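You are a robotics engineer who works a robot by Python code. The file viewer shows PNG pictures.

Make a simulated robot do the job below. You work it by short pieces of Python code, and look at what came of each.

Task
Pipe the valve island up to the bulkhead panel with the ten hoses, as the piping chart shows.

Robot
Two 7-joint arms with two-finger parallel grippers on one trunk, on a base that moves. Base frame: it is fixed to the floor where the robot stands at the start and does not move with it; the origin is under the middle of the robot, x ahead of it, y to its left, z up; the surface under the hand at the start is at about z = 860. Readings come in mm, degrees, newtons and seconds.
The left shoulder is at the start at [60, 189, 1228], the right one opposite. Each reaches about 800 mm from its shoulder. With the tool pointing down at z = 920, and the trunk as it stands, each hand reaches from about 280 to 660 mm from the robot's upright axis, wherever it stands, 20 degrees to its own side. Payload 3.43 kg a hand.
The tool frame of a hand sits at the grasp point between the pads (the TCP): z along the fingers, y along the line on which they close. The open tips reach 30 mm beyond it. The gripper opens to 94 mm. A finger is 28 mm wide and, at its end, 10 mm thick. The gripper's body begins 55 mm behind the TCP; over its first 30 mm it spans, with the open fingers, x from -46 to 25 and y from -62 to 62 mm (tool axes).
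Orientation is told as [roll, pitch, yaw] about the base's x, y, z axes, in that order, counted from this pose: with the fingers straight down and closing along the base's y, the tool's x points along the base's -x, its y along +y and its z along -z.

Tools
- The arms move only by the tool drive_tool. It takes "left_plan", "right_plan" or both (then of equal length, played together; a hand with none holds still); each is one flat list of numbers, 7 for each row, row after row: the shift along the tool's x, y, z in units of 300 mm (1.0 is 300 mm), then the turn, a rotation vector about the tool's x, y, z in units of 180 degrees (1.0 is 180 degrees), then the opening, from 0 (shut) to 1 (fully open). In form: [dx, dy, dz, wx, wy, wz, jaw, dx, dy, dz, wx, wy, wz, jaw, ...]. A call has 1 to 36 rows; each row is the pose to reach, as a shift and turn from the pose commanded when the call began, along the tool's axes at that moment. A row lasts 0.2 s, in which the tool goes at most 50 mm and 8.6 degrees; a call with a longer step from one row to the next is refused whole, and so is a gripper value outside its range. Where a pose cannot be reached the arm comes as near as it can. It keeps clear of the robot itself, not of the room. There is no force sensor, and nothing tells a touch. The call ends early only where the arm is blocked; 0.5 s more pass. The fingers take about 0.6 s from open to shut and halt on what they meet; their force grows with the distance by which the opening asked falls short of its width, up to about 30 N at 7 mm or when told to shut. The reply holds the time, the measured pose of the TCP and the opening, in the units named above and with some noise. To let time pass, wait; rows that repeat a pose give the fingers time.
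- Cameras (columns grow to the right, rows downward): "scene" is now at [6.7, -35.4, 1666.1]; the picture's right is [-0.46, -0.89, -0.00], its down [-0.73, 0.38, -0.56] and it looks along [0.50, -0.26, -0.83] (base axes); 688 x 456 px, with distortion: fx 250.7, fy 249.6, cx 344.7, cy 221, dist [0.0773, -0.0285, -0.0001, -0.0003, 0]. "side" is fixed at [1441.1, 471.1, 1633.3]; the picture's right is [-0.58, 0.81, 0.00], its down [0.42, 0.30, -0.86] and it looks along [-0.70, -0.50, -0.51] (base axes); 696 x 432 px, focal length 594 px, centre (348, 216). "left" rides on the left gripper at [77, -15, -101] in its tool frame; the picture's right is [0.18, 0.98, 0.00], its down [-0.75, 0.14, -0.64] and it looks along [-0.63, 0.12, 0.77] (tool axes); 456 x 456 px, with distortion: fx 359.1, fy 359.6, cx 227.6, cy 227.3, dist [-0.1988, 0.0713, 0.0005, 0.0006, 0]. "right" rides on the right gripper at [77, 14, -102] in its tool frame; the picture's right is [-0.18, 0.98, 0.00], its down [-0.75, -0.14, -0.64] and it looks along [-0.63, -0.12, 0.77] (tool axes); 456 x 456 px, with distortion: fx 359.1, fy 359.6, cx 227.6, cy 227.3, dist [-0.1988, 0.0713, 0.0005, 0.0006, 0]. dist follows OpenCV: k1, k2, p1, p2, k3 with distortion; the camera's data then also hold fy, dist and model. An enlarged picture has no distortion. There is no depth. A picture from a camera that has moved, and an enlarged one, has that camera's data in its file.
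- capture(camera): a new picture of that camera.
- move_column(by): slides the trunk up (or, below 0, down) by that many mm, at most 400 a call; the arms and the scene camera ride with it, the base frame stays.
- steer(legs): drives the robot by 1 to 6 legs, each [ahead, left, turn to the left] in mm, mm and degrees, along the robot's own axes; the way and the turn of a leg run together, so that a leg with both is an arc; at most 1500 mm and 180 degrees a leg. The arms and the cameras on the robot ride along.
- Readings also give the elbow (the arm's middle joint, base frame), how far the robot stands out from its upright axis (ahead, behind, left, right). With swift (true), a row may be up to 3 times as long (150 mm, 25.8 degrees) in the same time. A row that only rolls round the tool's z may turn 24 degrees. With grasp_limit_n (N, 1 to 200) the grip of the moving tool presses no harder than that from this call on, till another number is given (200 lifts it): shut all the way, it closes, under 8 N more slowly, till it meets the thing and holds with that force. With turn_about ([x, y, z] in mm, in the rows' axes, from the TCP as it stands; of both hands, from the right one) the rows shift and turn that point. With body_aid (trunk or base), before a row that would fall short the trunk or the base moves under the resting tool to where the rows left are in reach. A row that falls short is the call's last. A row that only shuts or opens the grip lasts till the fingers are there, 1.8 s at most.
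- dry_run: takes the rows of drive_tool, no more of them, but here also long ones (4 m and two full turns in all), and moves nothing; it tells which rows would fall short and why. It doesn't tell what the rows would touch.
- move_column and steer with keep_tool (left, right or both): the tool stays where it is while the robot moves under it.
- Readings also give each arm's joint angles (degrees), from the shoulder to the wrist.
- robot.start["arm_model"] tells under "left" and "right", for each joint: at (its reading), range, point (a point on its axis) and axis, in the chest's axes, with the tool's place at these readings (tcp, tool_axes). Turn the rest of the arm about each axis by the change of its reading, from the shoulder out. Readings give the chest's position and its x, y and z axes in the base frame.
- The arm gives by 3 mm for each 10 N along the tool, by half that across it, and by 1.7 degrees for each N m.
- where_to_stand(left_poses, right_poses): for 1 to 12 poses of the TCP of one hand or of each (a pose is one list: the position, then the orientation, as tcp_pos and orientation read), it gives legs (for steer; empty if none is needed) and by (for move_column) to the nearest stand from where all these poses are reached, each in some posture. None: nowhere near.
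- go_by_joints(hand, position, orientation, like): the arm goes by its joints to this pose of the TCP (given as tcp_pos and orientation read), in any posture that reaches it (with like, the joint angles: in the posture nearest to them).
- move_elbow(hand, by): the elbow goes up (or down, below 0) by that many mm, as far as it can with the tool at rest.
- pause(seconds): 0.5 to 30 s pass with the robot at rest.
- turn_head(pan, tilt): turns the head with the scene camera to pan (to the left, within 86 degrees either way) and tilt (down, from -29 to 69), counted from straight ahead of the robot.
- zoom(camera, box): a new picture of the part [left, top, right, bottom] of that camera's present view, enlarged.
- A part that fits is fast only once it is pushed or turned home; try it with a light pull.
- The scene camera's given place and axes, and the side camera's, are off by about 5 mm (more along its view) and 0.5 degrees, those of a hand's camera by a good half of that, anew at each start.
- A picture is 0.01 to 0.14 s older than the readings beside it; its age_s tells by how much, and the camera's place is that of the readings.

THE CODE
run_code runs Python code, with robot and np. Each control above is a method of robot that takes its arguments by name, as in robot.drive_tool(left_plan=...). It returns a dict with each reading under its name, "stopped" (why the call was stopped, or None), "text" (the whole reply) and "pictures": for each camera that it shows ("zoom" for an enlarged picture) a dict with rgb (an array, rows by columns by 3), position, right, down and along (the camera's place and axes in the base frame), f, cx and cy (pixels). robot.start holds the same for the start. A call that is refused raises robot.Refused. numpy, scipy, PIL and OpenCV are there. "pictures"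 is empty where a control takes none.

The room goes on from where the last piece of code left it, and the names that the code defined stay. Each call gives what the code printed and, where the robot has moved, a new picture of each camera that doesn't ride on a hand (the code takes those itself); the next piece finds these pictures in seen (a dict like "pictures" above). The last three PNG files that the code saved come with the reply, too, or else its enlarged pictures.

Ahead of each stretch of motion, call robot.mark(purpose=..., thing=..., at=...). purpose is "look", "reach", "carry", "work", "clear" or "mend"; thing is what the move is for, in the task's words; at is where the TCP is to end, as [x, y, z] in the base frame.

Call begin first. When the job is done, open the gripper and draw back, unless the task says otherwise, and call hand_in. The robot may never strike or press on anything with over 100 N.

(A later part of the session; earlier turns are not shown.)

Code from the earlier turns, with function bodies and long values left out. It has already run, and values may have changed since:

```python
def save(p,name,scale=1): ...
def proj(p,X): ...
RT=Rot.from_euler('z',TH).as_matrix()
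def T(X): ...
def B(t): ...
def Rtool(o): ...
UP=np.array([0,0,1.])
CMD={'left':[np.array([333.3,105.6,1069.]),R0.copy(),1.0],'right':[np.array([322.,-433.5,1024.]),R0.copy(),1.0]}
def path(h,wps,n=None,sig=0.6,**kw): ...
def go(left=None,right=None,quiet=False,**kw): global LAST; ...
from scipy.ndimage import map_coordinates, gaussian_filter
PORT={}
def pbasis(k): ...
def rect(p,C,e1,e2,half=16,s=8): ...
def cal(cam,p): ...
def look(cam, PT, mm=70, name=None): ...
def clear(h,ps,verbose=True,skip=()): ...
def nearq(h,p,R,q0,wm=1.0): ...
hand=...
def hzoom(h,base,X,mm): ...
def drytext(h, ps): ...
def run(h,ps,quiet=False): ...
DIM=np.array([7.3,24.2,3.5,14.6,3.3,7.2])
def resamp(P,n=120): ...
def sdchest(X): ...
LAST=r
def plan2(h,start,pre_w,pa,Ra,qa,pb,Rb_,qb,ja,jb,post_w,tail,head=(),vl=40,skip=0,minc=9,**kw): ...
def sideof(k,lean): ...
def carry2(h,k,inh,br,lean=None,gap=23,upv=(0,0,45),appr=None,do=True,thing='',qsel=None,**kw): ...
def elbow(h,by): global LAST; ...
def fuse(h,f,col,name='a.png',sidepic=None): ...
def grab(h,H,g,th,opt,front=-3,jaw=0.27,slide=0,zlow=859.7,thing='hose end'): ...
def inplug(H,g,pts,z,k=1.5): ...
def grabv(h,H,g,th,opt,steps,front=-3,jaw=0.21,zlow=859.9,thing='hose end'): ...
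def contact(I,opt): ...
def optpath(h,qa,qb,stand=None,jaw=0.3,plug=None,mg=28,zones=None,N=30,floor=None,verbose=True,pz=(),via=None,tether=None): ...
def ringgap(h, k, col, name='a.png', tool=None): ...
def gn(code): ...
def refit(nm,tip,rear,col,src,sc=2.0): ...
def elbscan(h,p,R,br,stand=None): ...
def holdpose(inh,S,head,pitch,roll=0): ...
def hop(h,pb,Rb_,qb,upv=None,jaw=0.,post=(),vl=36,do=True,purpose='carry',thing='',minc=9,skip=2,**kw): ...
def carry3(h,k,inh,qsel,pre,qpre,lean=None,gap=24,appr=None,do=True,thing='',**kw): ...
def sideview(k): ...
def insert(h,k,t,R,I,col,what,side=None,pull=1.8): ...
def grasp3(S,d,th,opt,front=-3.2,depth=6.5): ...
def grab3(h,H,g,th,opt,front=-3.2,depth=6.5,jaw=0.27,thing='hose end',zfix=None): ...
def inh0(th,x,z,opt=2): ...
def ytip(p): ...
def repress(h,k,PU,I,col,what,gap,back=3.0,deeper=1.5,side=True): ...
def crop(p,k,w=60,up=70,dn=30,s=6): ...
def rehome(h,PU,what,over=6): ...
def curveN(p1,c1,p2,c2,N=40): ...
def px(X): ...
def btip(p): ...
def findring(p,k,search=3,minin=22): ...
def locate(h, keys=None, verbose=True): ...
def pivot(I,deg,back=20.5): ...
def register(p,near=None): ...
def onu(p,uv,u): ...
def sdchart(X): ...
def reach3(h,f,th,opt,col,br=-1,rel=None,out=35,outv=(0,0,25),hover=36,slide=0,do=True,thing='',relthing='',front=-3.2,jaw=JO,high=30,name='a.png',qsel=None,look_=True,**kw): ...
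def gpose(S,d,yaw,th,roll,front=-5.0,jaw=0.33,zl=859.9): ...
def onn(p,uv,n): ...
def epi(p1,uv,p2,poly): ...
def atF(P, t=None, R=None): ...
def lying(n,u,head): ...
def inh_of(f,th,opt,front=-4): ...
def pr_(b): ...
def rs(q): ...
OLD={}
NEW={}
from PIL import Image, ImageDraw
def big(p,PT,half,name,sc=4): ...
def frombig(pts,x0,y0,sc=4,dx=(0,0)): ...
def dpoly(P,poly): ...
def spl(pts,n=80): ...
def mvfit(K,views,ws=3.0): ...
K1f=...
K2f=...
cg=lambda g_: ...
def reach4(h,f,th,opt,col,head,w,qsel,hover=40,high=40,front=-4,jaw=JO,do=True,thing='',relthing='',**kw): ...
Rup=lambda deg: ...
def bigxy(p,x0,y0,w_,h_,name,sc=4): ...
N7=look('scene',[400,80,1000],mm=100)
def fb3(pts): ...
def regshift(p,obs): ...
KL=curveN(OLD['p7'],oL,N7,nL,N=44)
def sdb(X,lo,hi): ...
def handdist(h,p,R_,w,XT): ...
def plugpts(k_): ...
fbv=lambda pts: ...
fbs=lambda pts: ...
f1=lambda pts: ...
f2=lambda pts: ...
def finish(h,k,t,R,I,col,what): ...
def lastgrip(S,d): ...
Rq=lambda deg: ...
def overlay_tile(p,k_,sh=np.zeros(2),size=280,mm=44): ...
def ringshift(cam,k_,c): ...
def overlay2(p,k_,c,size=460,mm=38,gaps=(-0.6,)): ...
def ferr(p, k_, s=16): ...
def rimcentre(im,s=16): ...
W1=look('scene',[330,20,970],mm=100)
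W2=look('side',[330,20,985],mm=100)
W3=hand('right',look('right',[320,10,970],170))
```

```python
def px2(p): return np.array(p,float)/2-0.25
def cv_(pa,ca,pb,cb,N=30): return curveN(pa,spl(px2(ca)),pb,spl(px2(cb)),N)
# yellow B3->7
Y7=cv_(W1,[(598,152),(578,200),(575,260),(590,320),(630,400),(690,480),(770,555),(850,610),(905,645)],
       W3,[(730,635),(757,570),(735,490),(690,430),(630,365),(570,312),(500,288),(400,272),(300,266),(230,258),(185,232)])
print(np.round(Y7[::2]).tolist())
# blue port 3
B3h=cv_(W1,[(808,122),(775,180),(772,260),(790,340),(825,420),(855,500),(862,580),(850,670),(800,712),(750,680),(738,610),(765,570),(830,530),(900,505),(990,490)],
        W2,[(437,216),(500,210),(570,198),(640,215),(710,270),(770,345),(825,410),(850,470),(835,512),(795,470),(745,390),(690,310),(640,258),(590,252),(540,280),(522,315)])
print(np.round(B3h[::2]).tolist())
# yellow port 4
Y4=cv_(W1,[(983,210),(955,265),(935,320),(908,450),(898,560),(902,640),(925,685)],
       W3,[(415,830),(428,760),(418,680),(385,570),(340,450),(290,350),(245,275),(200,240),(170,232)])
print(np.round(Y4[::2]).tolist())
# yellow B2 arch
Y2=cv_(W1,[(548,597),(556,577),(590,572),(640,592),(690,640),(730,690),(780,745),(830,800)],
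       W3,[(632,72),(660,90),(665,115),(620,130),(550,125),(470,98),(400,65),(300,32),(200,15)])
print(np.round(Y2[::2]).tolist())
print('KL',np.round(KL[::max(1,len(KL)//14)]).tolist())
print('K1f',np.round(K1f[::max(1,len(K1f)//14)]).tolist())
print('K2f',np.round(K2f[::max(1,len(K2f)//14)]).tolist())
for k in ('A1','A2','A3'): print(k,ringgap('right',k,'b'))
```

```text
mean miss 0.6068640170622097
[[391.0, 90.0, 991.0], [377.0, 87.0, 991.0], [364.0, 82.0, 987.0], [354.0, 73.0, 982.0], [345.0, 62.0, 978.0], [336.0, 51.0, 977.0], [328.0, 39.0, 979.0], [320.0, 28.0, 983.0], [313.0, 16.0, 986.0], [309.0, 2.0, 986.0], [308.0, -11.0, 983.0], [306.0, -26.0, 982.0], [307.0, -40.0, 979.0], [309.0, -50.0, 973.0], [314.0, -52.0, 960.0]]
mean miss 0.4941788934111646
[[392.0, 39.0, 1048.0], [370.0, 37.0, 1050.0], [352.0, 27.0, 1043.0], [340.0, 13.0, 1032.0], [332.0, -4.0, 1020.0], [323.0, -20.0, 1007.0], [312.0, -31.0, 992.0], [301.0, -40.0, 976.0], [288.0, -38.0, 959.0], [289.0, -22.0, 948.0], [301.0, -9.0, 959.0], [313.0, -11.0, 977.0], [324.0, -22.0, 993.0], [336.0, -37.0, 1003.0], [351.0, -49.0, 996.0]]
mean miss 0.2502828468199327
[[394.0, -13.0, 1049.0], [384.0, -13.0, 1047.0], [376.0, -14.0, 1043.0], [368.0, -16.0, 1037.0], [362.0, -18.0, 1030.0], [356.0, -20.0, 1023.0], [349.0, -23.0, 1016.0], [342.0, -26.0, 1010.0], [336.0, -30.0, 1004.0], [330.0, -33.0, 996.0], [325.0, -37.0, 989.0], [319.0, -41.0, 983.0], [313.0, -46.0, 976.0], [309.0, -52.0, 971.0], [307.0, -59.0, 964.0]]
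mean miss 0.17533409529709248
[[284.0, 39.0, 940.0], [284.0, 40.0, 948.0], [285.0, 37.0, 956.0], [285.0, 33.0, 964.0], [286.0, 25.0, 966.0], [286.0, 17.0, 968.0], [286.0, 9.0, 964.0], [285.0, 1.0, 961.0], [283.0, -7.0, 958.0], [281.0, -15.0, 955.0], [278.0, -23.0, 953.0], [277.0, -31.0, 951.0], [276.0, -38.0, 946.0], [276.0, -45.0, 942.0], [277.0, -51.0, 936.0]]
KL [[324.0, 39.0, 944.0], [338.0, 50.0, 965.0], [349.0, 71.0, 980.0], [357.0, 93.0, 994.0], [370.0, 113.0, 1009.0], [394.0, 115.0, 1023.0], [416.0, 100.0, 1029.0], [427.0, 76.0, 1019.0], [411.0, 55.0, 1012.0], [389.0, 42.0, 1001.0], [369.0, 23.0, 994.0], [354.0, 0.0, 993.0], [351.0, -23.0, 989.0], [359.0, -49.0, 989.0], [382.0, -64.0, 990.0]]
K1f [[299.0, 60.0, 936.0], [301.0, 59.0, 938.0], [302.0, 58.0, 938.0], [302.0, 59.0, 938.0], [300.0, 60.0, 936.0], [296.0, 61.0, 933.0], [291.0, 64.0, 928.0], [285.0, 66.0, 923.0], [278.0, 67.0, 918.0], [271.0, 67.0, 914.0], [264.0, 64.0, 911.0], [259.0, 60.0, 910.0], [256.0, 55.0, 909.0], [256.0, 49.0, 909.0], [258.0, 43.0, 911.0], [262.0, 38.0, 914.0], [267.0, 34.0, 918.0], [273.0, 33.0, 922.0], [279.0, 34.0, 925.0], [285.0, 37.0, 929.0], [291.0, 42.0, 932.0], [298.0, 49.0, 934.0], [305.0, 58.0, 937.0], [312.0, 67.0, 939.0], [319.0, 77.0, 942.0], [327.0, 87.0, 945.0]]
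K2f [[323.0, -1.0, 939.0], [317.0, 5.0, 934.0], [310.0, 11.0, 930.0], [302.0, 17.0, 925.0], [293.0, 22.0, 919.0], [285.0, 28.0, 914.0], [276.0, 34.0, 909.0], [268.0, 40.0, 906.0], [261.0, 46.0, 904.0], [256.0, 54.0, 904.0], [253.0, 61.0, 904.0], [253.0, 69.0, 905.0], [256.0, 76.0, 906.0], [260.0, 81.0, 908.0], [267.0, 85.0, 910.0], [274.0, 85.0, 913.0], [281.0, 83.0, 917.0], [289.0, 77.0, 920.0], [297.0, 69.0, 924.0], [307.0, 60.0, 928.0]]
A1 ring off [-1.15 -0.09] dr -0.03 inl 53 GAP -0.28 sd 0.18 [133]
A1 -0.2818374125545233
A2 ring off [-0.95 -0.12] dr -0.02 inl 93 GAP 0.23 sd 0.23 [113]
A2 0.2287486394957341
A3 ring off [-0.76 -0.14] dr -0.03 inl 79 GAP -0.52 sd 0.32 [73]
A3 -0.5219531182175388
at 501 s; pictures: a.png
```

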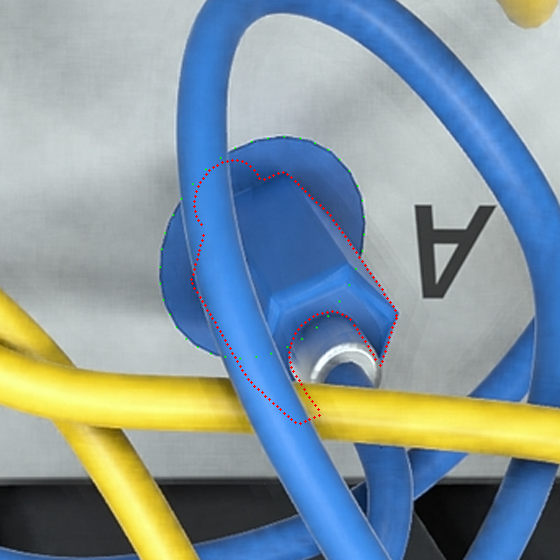

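```python
# A1's arch, B3's standing loop, B1's arch
A1h=cv_(W1,[(455,412),(460,375),(490,352),(545,345),(590,360),(610,400),(590,440),(540,490),(490,545),(450,600),(440,650)],
        W3,[(768,260),(800,282),(822,320),(808,365),(765,395),(710,405),(668,380),(652,330),(665,260),(690,170),(708,80),(722,5)])
print(np.round(A1h[::3]).tolist())
S1=look('scene',[270,10,960],330,'s1.png'); save(S1,'s1.png',2)
S2=look('side',[270,40,960],260,'s2.png'); save(S2,'s2.png',2)
from scipy.spatial.transform import Rotation as Rot
print(Rtool(LAST['right_orientation']).T@np.array([B([1,0,0]),B([0,1,0]),UP]).T)
```

```text
mean miss 0.8450709340892052
[[322.0, 91.0, 940.0], [324.0, 92.0, 957.0], [328.0, 86.0, 972.0], [334.0, 73.0, 980.0], [335.0, 57.0, 979.0], [328.0, 50.0, 966.0], [317.0, 53.0, 954.0], [305.0, 58.0, 943.0], [293.0, 62.0, 932.0], [280.0, 64.0, 921.0]]
[[-0.96 -0.21 -0.17]
 [-0.23  0.97  0.08]
 [ 0.15  0.12 -0.98]]
at 501 s; pictures: s1.png, s2.png
```

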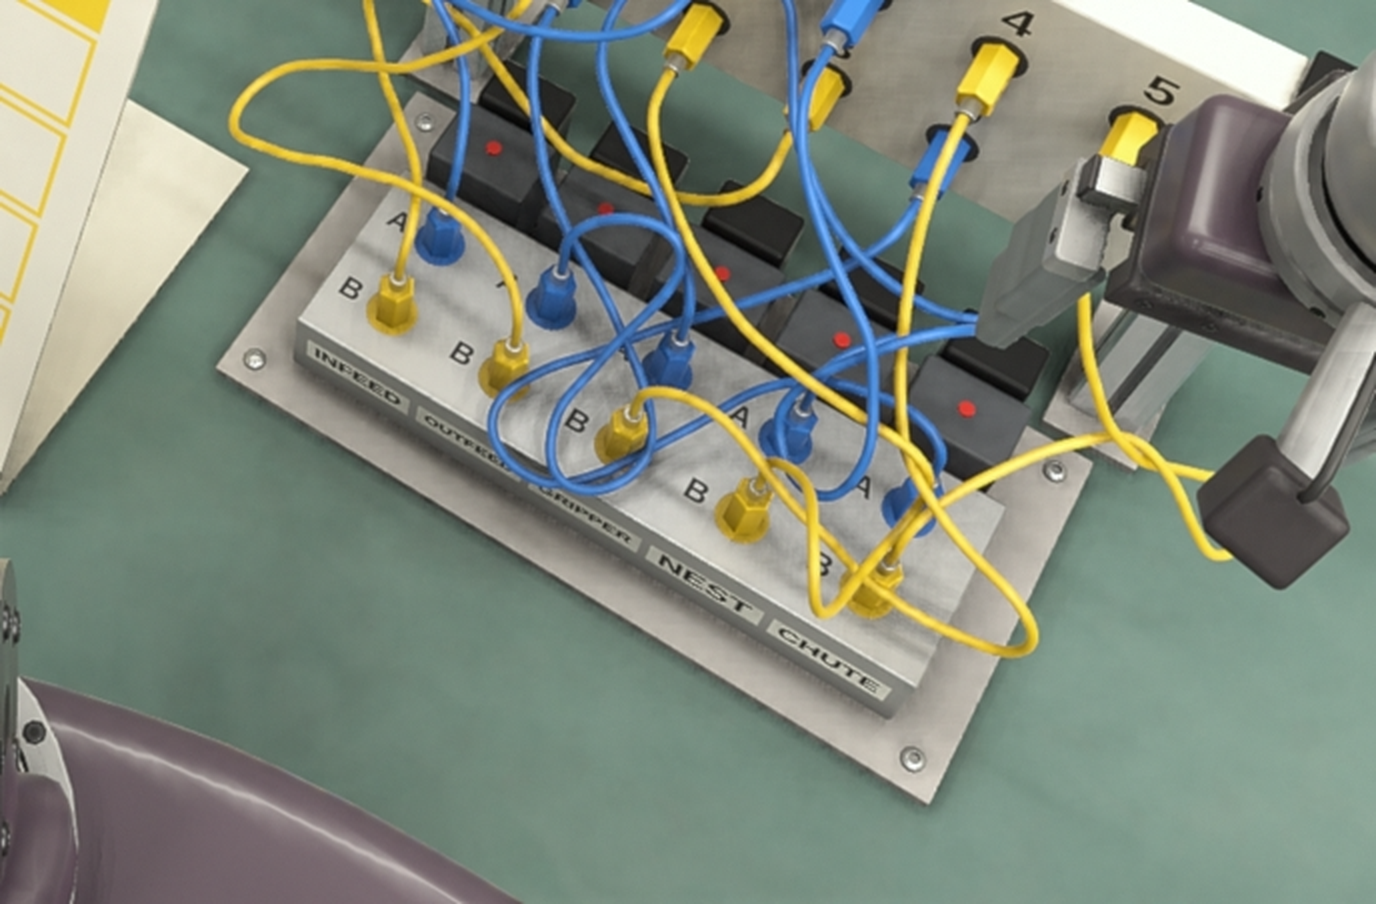

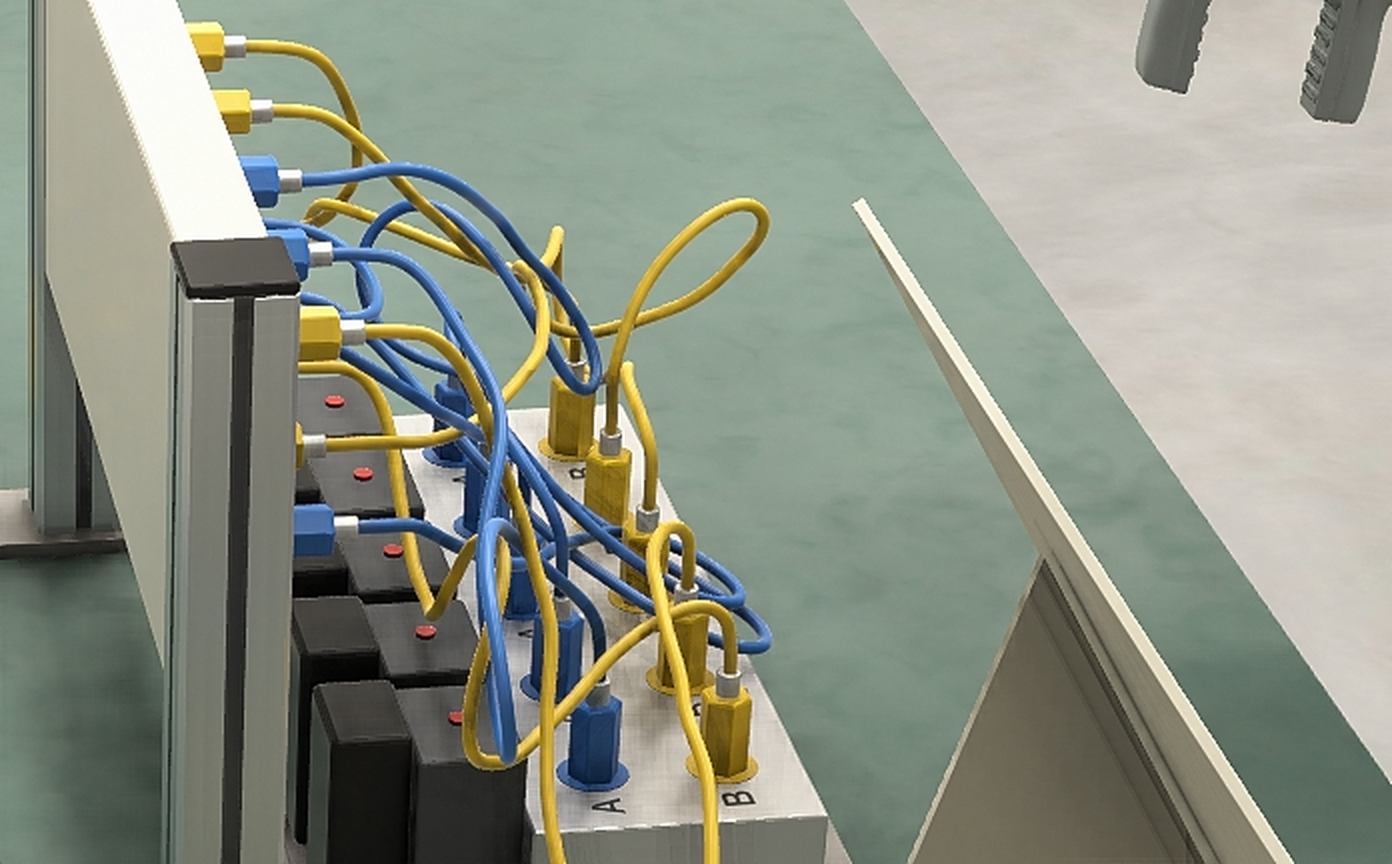

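```python
Y3=cv_(S1,[(760,485),(768,467),(795,470),(812,505),(813,560),(822,610),(850,580),(890,540),(935,500)],
       S2,[(612,432),(615,370),(630,300),(680,240),(740,203),(763,225),(730,270),(670,312),(600,332),(555,320)])
print(np.round(Y3[::3]).tolist())
# A2's own hose near the plug (fresh)
A2h=cv_(W1,[(610,505),(620,470),(618,410),(595,345),(555,270),(520,200)],W3,[(565,262),(590,295),(620,345),(660,390),(720,440),(790,485)])
print(np.round(A2h[::3]).tolist())
def dn(c,n=150): return resamp(np.array(c),n)
CUR=dict(Y7=dn(Y7),B3h=dn(B3h),Y4=dn(Y4),Y2=dn(Y2),A1h=dn(A1h),Y3=dn(Y3),K2=dn(KL[len(KL)//2:]))
def poseA2(az,tilt,yaw,xo=0.,lift=0.):
    # az: direction (T) toward which the wrist leans; yaw: heading of the slot
    u=np.array([np.sin(np.radians(tilt))*np.cos(np.radians(az)),np.sin(np.radians(tilt))*np.sin(np.radians(az)),np.cos(np.radians(tilt))])
    z=-u; x=-np.array([np.cos(np.radians(yaw)),np.sin(np.radians(yaw)),0]); x=x-z*(x@z); x/=np.linalg.norm(x)
    Rt=np.stack([x,np.cross(z,x),z],1); tip=PORT['A2']+[0,0,24.]+x*xo+u*lift
    return B(tip+u*30),RT@Rt
res=[]
for az in range(160,231,10):
  for tilt in (14,18,22,26,30):
    for dy in (-10,0,10):
      for xo in (-6,0,6):
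        yaw=az-180+dy; m={}
        for lift in (0,15,30,45,60,80,100):
            p,R_=poseA2(az,tilt,yaw,xo,lift)
            for k,c in CUR.items():
                fd,bd=handdist('right',p,R_,13,c); m[k]=min(m.get(k,99),fd.min()-2,bd.min()-2)
        res.append((min(m.values()),az,tilt,yaw,xo,{k:round(float(v),1) for k,v in m.items()}))
res.sort(key=lambda r:-r[0])
for r in res[:14]: print(r)
```

```text
mean miss 1.1299552609041066
[[284.0, -13.0, 939.0], [284.0, -14.0, 959.0], [278.0, -25.0, 975.0], [266.0, -30.0, 989.0], [250.0, -35.0, 1000.0], [235.0, -44.0, 993.0], [237.0, -50.0, 976.0], [250.0, -54.0, 961.0], [268.0, -56.0, 951.0], [287.0, -62.0, 949.0]]
mean miss 1.556200608859324
[[322.0, 38.0, 939.0], [324.0, 39.0, 951.0], [329.0, 43.0, 961.0], [334.0, 49.0, 969.0], [339.0, 57.0, 976.0], [344.0, 66.0, 982.0], [348.0, 75.0, 988.0], [353.0, 84.0, 989.0], [359.0, 91.0, 982.0], [366.0, 98.0, 975.0]]
(np.float64(-3.8267491626397536), 200, 26, 20, 6, {'Y7': -2.7, 'B3h': 3.3, 'Y4': 13.2, 'Y2': -3.5, 'A1h': -3.8, 'Y3': 6.9, 'K2': 30.6})
(np.float64(-4.512039866114364), 200, 30, 30, 0, {'Y7': -4.5, 'B3h': 2.5, 'Y4': 15.3, 'Y2': -2.8, 'A1h': -3.9, 'Y3': 14.2, 'K2': 29.4})
(np.float64(-4.515150455955993), 210, 26, 20, 6, {'Y7': -4.5, 'B3h': -0.2, 'Y4': 7.5, 'Y2': -3.4, 'A1h': -3.0, 'Y3': 5.2, 'K2': 27.6})
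(np.float64(-4.783765270873214), 200, 30, 20, 0, {'Y7': -3.8, 'B3h': 4.7, 'Y4': 14.5, 'Y2': -1.2, 'A1h': -4.8, 'Y3': 6.4, 'K2': 32.0})
(np.float64(-4.7896829193872925), 200, 26, 10, 6, {'Y7': -0.1, 'B3h': 6.8, 'Y4': 17.3, 'Y2': -3.6, 'A1h': -4.8, 'Y3': -1.0, 'K2': 34.5})
(np.float64(-4.81055789875969), 190, 30, 20, 6, {'Y7': 2.3, 'B3h': 9.9, 'Y4': 23.4, 'Y2': -4.8, 'A1h': -4.3, 'Y3': 5.2, 'K2': 37.9})
(np.float64(-4.842640122601978), 190, 26, 20, 6, {'Y7': -1.2, 'B3h': 6.2, 'Y4': 19.7, 'Y2': -2.9, 'A1h': -4.8, 'Y3': 10.7, 'K2': 33.8})
(np.float64(-5.014541439519682), 200, 22, 20, 6, {'Y7': -5.0, 'B3h': 0.0, 'Y4': 10.1, 'Y2': -0.4, 'A1h': -4.5, 'Y3': 13.2, 'K2': 26.9})
(np.float64(-5.275187331960602), 190, 22, 20, 6, {'Y7': -3.7, 'B3h': 2.3, 'Y4': 15.9, 'Y2': -0.1, 'A1h': -5.3, 'Y3': 16.1, 'K2': 29.8})
(np.float64(-5.453112003448698), 200, 26, 30, 6, {'Y7': -4.1, 'B3h': 0.5, 'Y4': 12.8, 'Y2': -5.5, 'A1h': -2.6, 'Y3': 14.1, 'K2': 27.1})
(np.float64(-5.477686846250679), 200, 30, 10, 0, {'Y7': -1.9, 'B3h': 7.6, 'Y4': 17.8, 'Y2': -1.5, 'A1h': -5.5, 'Y3': -2.4, 'K2': 35.8})
(np.float64(-5.536957618183454), 210, 30, 20, 0, {'Y7': -5.5, 'B3h': 0.7, 'Y4': 8.2, 'Y2': -0.8, 'A1h': -4.1, 'Y3': 4.4, 'K2': 28.3})
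(np.float64(-5.709578059336103), 200, 22, 10, 6, {'Y7': -3.0, 'B3h': 3.7, 'Y4': 13.9, 'Y2': -0.3, 'A1h': -5.7, 'Y3': 5.5, 'K2': 32.4})
(np.float64(-5.714519724985742), 190, 30, 20, 0, {'Y7': -2.2, 'B3h': 8.2, 'Y4': 22.2, 'Y2': -0.2, 'A1h': -5.7, 'Y3': 10.5, 'K2': 35.8})
at 501 s; pictures: none, as the robot has not moved
```

```python
h='right'
print(DIM)
AZ,TI,YW,XO=200,26,20,4.5
def PA(lift,dz=1.5): 
    p,R_=poseA2(AZ,TI,YW,XO,lift); return p+UP*dz,R_
pE,RE=PA(0); JO=0.15
ps=path(h,[(PA(135)[0],RE,0.3),(PA(70)[0],RE,JO)],vl=40)
print(len(ps)); clear(h,ps); print(np.array([T(p[0]) for p in ps]).round().tolist())
tail=[(PA(40)[0],RE,JO),(pE,RE,JO),(pE-UP*8,RE,0.),(PA(60)[0],RE,JO),(PA(135)[0],RE,JO)]
print(drytext(h,ps+tail)[:400]); clear(h,tail)
for p_,R_,j in ps:
    print({k:round(float(min(a.min() for a in handdist(h,p_,R_,j*94,c))-2)) for k,c in CUR.items()})
print(nearq(h,pE,RE,LAST['right_joint angles']),nearq(h,PA(135)[0],RE,LAST['right_joint angles']))
```

```text
[ 7.3 24.2  3.5 14.6  3.3  7.2]
8
clearance<25: {}
[[301.0, -97.0, 1122.0], [290.0, -73.0, 1112.0], [277.0, -45.0, 1100.0], [263.0, -14.0, 1087.0], [259.0, 9.0, 1067.0], [267.0, 18.0, 1042.0], [276.0, 21.0, 1022.0], [277.0, 22.0, 1019.0]]
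every row is in reach
clearance<25: {('island', 'tip'): (8.1, 2), ('coils', 'tip'): (11.4, 1)}
{'Y7': 115, 'B3h': 88, 'Y4': 89, 'Y2': 138, 'A1h': 154, 'Y3': 97, 'K2': 113}
{'Y7': 104, 'B3h': 76, 'Y4': 84, 'Y2': 122, 'A1h': 138, 'Y3': 83, 'K2': 105}
{'Y7': 92, 'B3h': 69, 'Y4': 81, 'Y2': 105, 'A1h': 122, 'Y3': 71, 'K2': 98}
{'Y7': 78, 'B3h': 60, 'Y4': 69, 'Y2': 91, 'A1h': 108, 'Y3': 54, 'K2': 87}
{'Y7': 61, 'B3h': 47, 'Y4': 64, 'Y2': 71, 'A1h': 90, 'Y3': 41, 'K2': 74}
{'Y7': 34, 'B3h': 34, 'Y4': 54, 'Y2': 42, 'A1h': 64, 'Y3': 33, 'K2': 57}
{'Y7': 13, 'B3h': 30, 'Y4': 50, 'Y2': 21, 'A1h': 45, 'Y3': 30, 'K2': 46}
{'Y7': 10, 'B3h': 29, 'Y4': 48, 'Y2': 17, 'A1h': 41, 'Y3': 29, 'K2': 45}
(array([-43.09,  56.71,  15.46,  97.82,  34.31, -17.14, -12.9 ]), np.float64(24.825381687937366)) (array([-47.08,  31.13,  16.31, 118.56,  49.79, -14.72, -24.93]), np.float64(25.669254696586524))
at 501 s; pictures: scene, side
```

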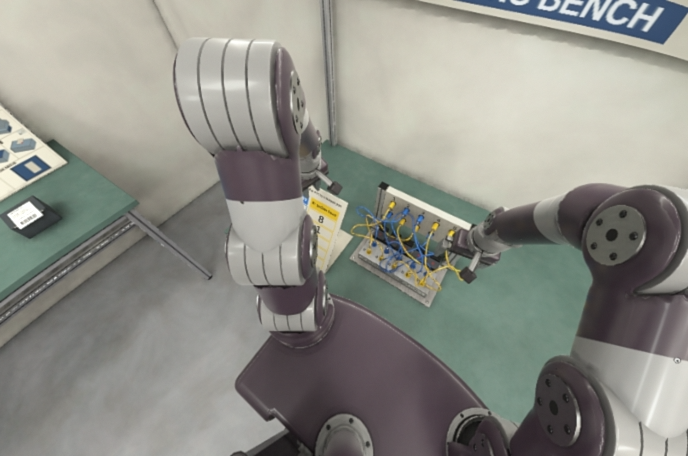

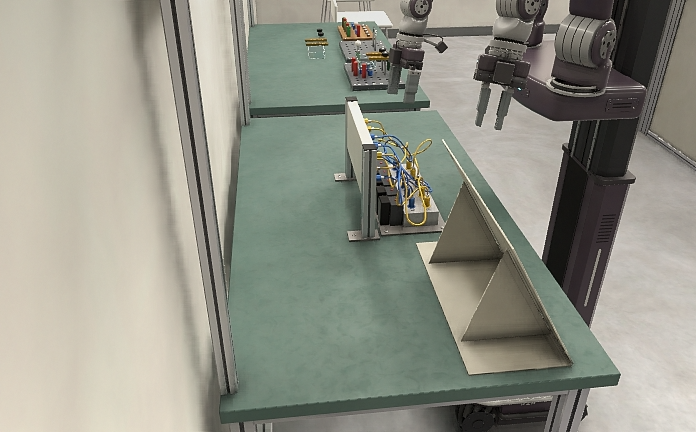

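```python
robot.mark(purpose='mend',thing='GRIPPER A plug that stands proud',at=pE.tolist())
r=run(h,ps)
t,R_,base=locate(h)
print('tool T',T(t),'cmd',T(CMD[h][0]),'rot err',np.degrees(T(Rot.from_matrix(R_@RE.T).as_rotvec())))
c=cal(h,base); save(c,'a1.png',2)
```

```text
right T [ 277.72   22.63 1019.6 ] err(T) [0.24 0.56 1.1 ] rot [-0.17 -0.06  0.31] w 14.5 q [-45.2, 8.0, 82.1, 59.8, -60.1, 12.1, 81.4] t 503.6
ports [] rings [('A0', 78, 0.04), ('B0', 73, 0.04), (6, 69, 0.04), ('A1', 78, 0.04), ('B1', 76, 0.04), ('A2', 53, 0.06), ('B2', 40, 0.08), (8, 17, 0.07), ('A3', 66, 0.04), ('B3', 91, 0.04), (9, 39, 0.02), ('A4', 93, 0.04), (10, 89, 0.05)] corr T [-0.27  0.31  0.24] [ 0.01 -0.07 -0.01]
tool T [ 277.53   23.48 1019.6 ] cmd [ 277.49   22.06 1018.5 ] rot err [-0.13 -0.16  0.26]
at 504 s; pictures: scene, side, a1.png
```

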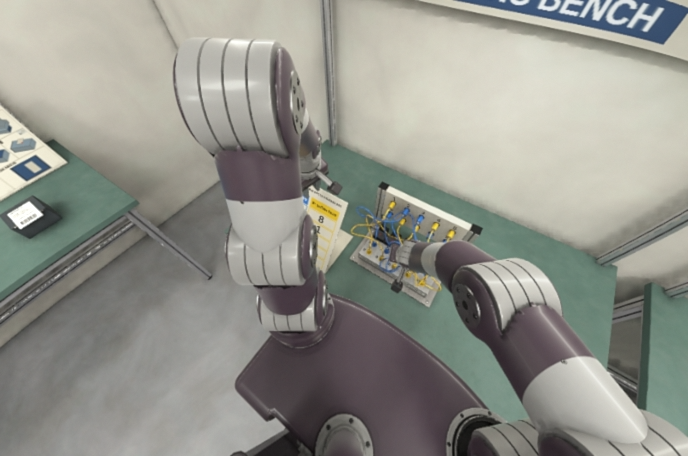

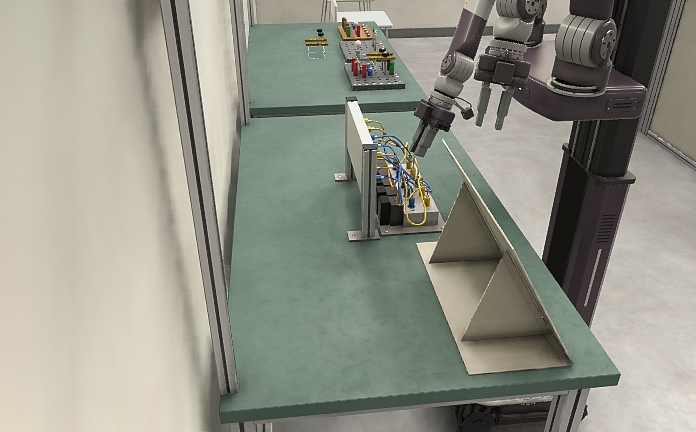

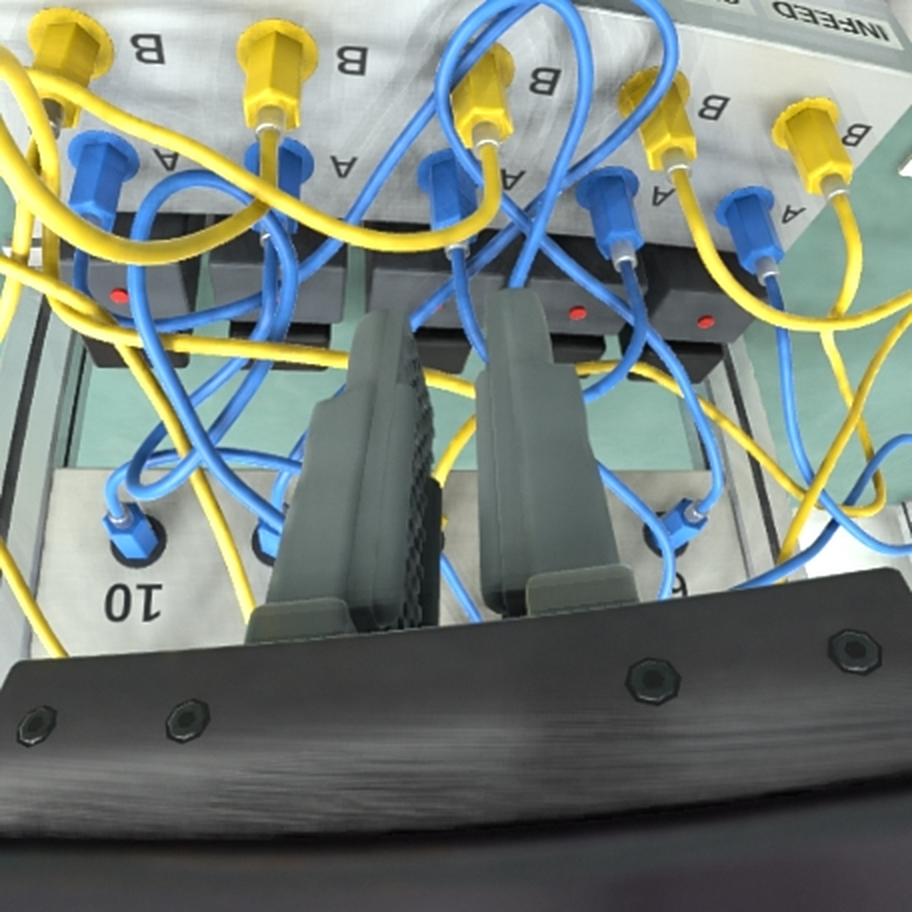

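```python
for k in ('A0','A1','A2','A4'):
    try: ringgap('right',k,'b')
    except Exception as e: print(k,e)
off=B([0.04,1.2,0.9])
pH=pE+UP*1.0-off
ps=[(PA(52)[0]-off,RE,JO),(PA(30)[0]-off,RE,JO),(PA(12)[0]-off,RE,JO),(pH,RE,JO)]
print(drytext(h,ps)[:200])
r=go(right=ps)
t,R_,base=locate(h)
print('tool T',T(t),'want',T(pE+UP*1.0),'rot err',np.degrees(T(Rot.from_matrix(R_@RE.T).as_rotvec())))
print('ferrule top in tool',R_.T@(B(PORT['A2']+[0,0,31.4])-t),'hex top',R_.T@(B(PORT['A2']+[0,0,24.3])-t))
c=cal(h,base); save(c,'a1.png',2)
q=hzoom(h,base,B(PORT['A2']+[0,0,25]),60); save(q,'a2.png',2)
```

```text
A0 ring off [0.2  0.18] dr -0.08 inl 90 GAP -0.33 sd 0.13 [139]
A1 ring off [0.03 0.17] dr -0.09 inl 91 GAP -0.25 sd 0.12 [131]
A2 ring off [-0.12  0.21] dr -0.09 inl 66 GAP -0.73 sd 0.19 [89]
A4 ring off [-0.44  0.25] dr -0.09 inl 93 GAP 0.40 sd 0.14 [103]
every row is in reach
right T [305.25  33.8  958.1 ] err(T) [-1.03  2.45  2.42] rot [-0.17 -0.06  0.21] w 14.4 q [-43.3, 25.6, 81.7, 43.2, -62.4, 11.0, 82.1] t 504.9
ports [] rings [('A0', 55, 0.04), ('A1', 83, 0.06), ('B1', 71, 0.04), ('A2', 33, 0.04), ('B2', 33, 0.04), ('A3', 27, 0.03), ('B3', 88, 0.04)] corr T [ 0.01  0.27 -0.19] [ 0.07 -0.03  0.  ]
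tool T [304.93  33.47 958.55] want [306.32  32.56 956.58] rot err [-0.09 -0.15  0.21]
ferrule top in tool [-6.62 -1.34 27.81] hex top [-3.49 -1.33 34.19]
at 505 s; pictures: scene, side, a.png, a1.png, a2.png
```

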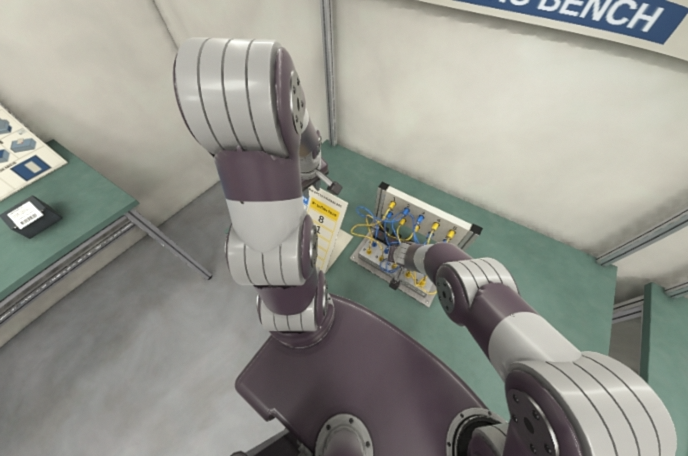

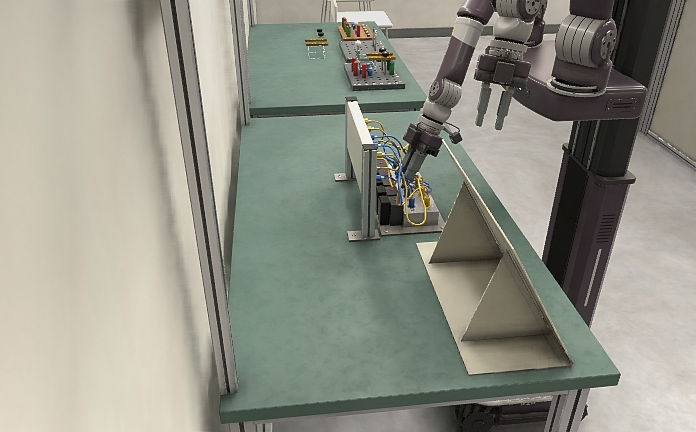

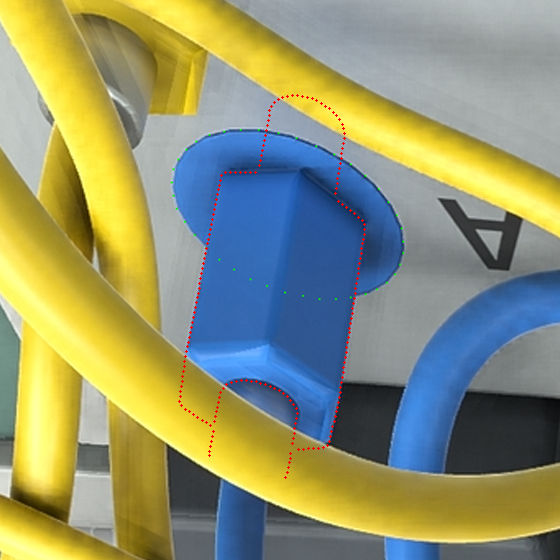

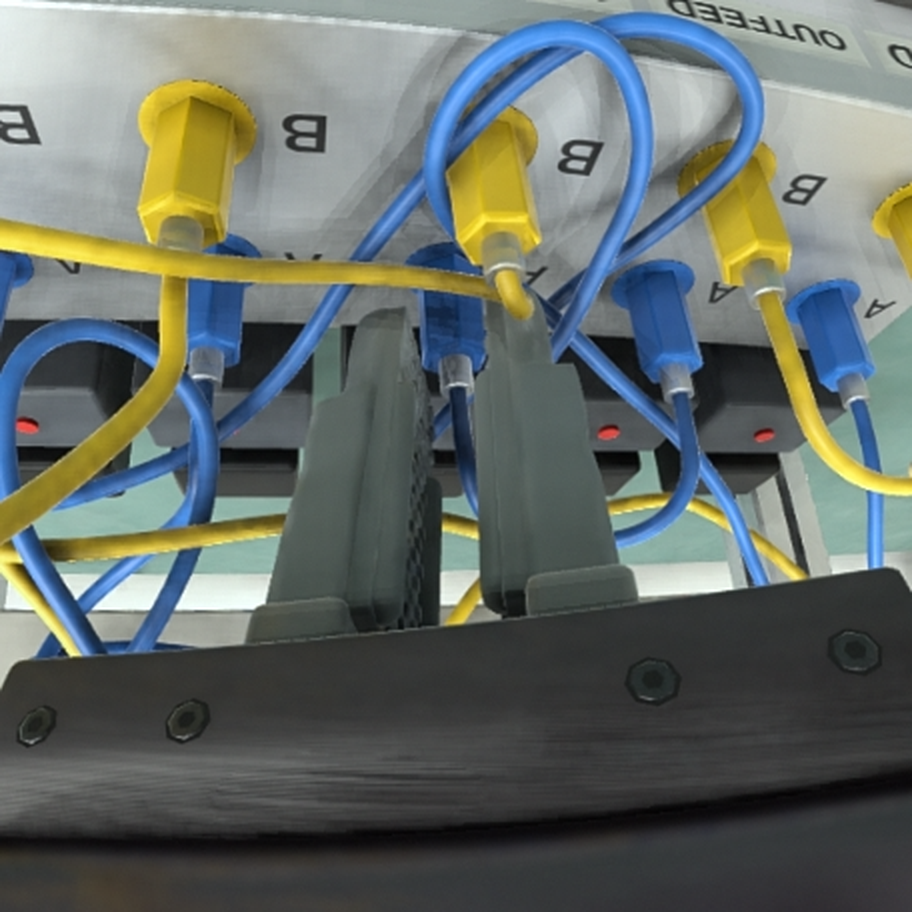

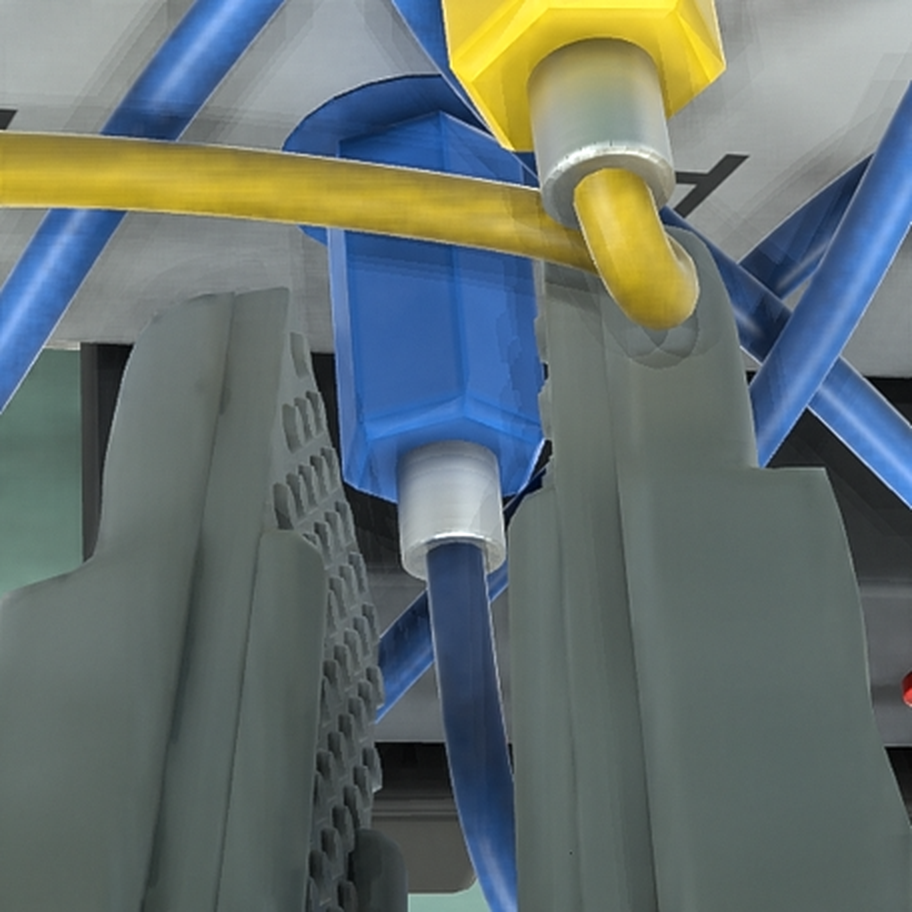

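```python
def tiles(keys,name,size=440):
    base=robot.capture(camera='right')['pictures']['right']; ims=[]; out={}
    for k in keys:
        try:
            out[k]=ringgap('right',k,'b'); ims.append(np.array(Image.open('a.png').convert('RGB').resize((size,size))))
        except Exception as e: print(k,e)
    while len(ims)%3: ims.append(np.zeros_like(ims[0]))
    Image.fromarray(np.vstack([np.hstack(ims[i:i+3]) for i in range(0,len(ims),3)])).save(name); return out
g0=tiles(['A0','A1','A2','A3','B2','B3'],'t1.png')
```

```text
A0 ring off [ 0.07 -0.55] dr 0.02 inl 88 GAP -0.24 sd 0.10 [139]
A1 ring off [ 0.32 -0.66] dr 0.01 inl 91 GAP -0.09 sd 0.10 [142]
A2 ring off [ 0.8  -0.71] dr -0.01 inl 34 GAP 0.28 sd 0.12 [131]
A3 ring off [ 1.06 -0.72] dr 0.01 inl 27 GAP 0.01 sd 0.13 [96]
B2 ring off [ 0.74 -0.38] dr 0.03 inl 38 GAP 0.16 sd 0.20 [60]
B3 ring off [ 1.12 -0.43] dr 0.03 inl 89 GAP 0.11 sd 0.31 [30]
at 505 s; pictures: a.png, t1.png
```

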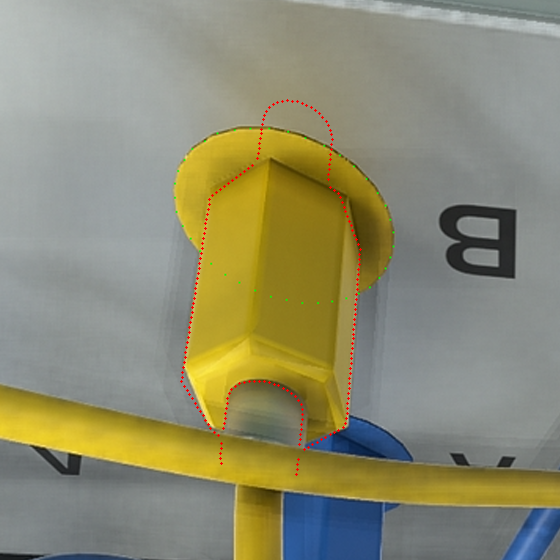

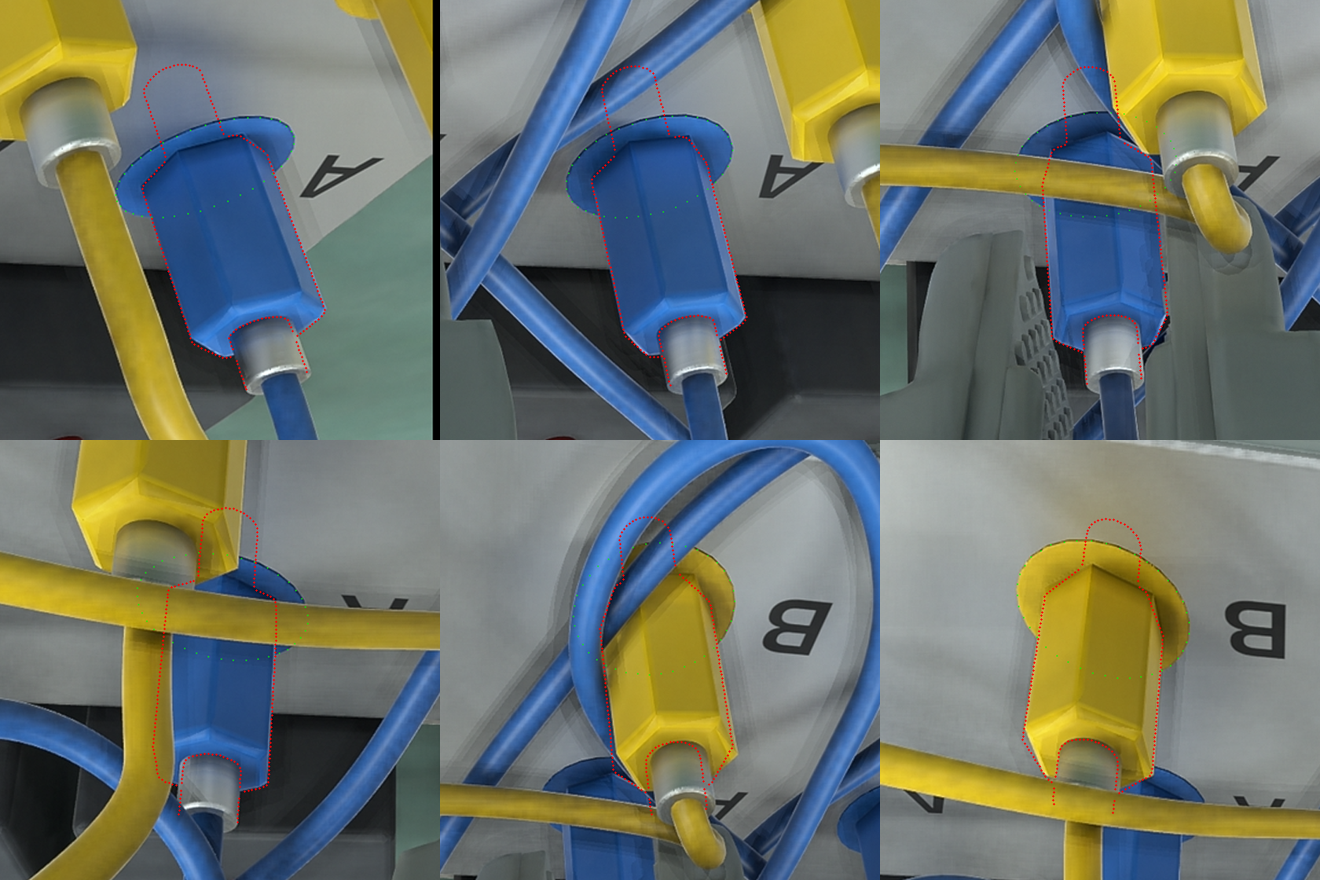

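```python
c0=CMD[h][0]+R_[:,1]*(-1.3)
robot.mark(purpose='mend',thing='press the GRIPPER A plug home',at=(c0-UP*2).tolist())
r=go(right=[(c0-UP*0.8,RE,JO),(c0-UP*0.8,RE,0.)])
r=go(right=[(c0-UP*4.5,RE,0.),(c0-UP*8.5,RE,0.)])
t,R_,base=locate(h)
print('ferrule top in tool',R_.T@(B(PORT['A2']+[0,0,31.4])-t),'hex top',R_.T@(B(PORT['A2']+[0,0,24.3])-t),'tool',T(t),'cmd',T(CMD[h][0]))
q=hzoom(h,base,B(PORT['A2']+[0,0,18]),60); save(q,'a2.png',2)
ringgap('right','A2','b')
```

```text
right T [305.09  32.45 957.5 ] err(T) [-1.64  2.31  2.61] rot [ 0.02 -0.31  0.36] w 5.3 q [-43.1, 25.4, 82.3, 42.7, -62.8, 10.7, 82.2] t 505.5
right T [305.4   31.62 955.6 ] err(T) [-1.33  1.48  8.41] rot [ 0.43 -0.91  0.24] w 5.4 q [-43.0, 25.6, 83.9, 40.4, -63.6, 10.8, 83.0] t 506.2
ports [] rings [('A0', 50, 0.05), ('A1', 81, 0.05), ('B1', 66, 0.04), ('A2', 38, 0.04), ('B2', 34, 0.03), ('A3', 29, 0.04), ('B3', 81, 0.04)] corr T [0.15 0.28 0.54] [-0.01  0.02  0.  ]
ferrule top in tool [-6.62 -0.17 26.66] hex top [-3.4  -0.17 32.99] tool [305.54  32.35 957.25] cmd [306.73  30.14 947.19]
A2 ring off [-0.27 -0.58] dr 0.00 inl 38 GAP 0.18 sd 0.16 [56]
at 506 s; pictures: scene, side, a2.png, a.png
```

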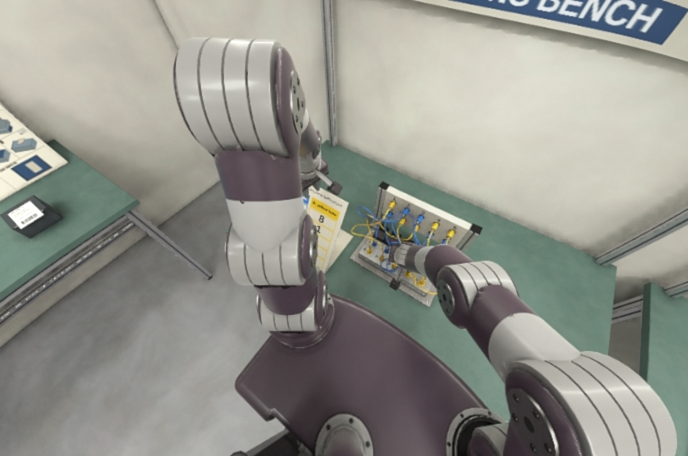

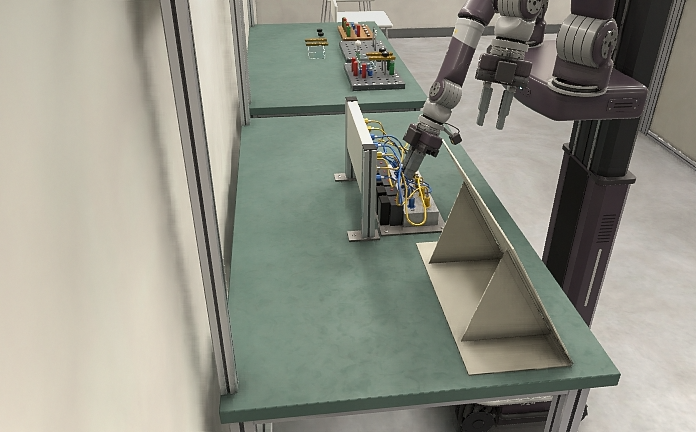

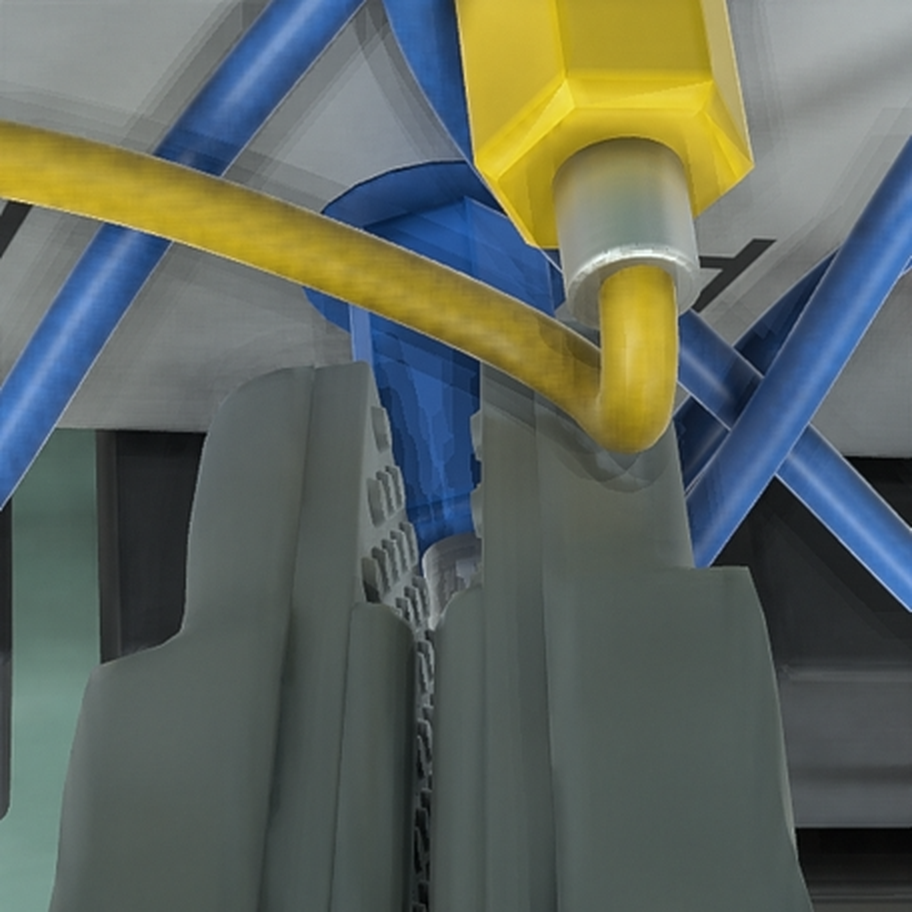

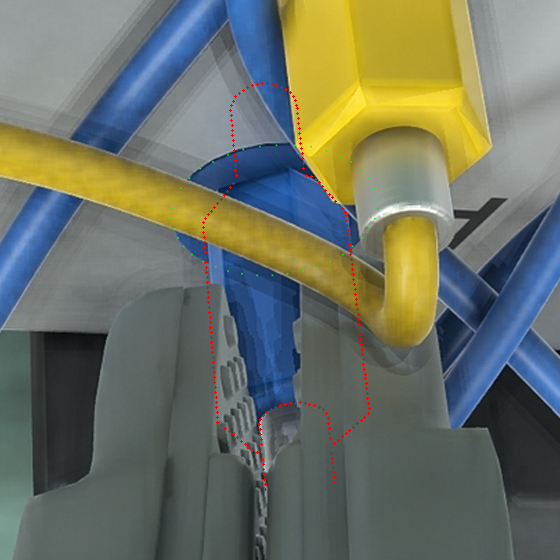

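```python
qa_=q
r=go(right=[(c0-UP*12,RE,0.)])
t2,R2,base=locate(h)
print('hex top',R2.T@(B(PORT['A2']+[0,0,24.3])-t2),'tool',T(t2),'cmd',T(CMD[h][0]))
qb_=hzoom(h,base,B(PORT['A2']+[0,0,18]),60)
def crop(q):
    c=proj(q,B(PORT['A2']+[-8,0,0]))[0].astype(int); im=Image.fromarray(q['rgb']).crop((c[0]-70,c[1]-50,c[0]+70,c[1]+90)).resize((700,700),Image.BICUBIC); return np.array(im)
Image.fromarray(np.clip(np.hstack([crop(qa_),crop(qb_)]).astype(float)*1.6,0,255).astype(np.uint8)).save('a2.png')
```

```text
right T [305.26  31.61 955.4 ] err(T) [-1.47  1.47 11.71] rot [ 0.48 -1.32  0.1 ] w 5.4 q [-43.1, 25.6, 84.6, 39.4, -64.0, 11.0, 83.4] t 506.7
ports [] rings [('A0', 49, 0.05), ('A1', 81, 0.06), ('B1', 67, 0.05), ('A2', 35, 0.05), ('B2', 34, 0.03), ('A3', 28, 0.04), ('B3', 80, 0.03)] corr T [0.32 0.51 0.62] [-0.02  0.08  0.05]
hex top [-3.43 -0.2  32.89] tool [305.38  32.35 957.04] cmd [306.73  30.14 943.69]
at 507 s; pictures: scene, side, a2.png
```

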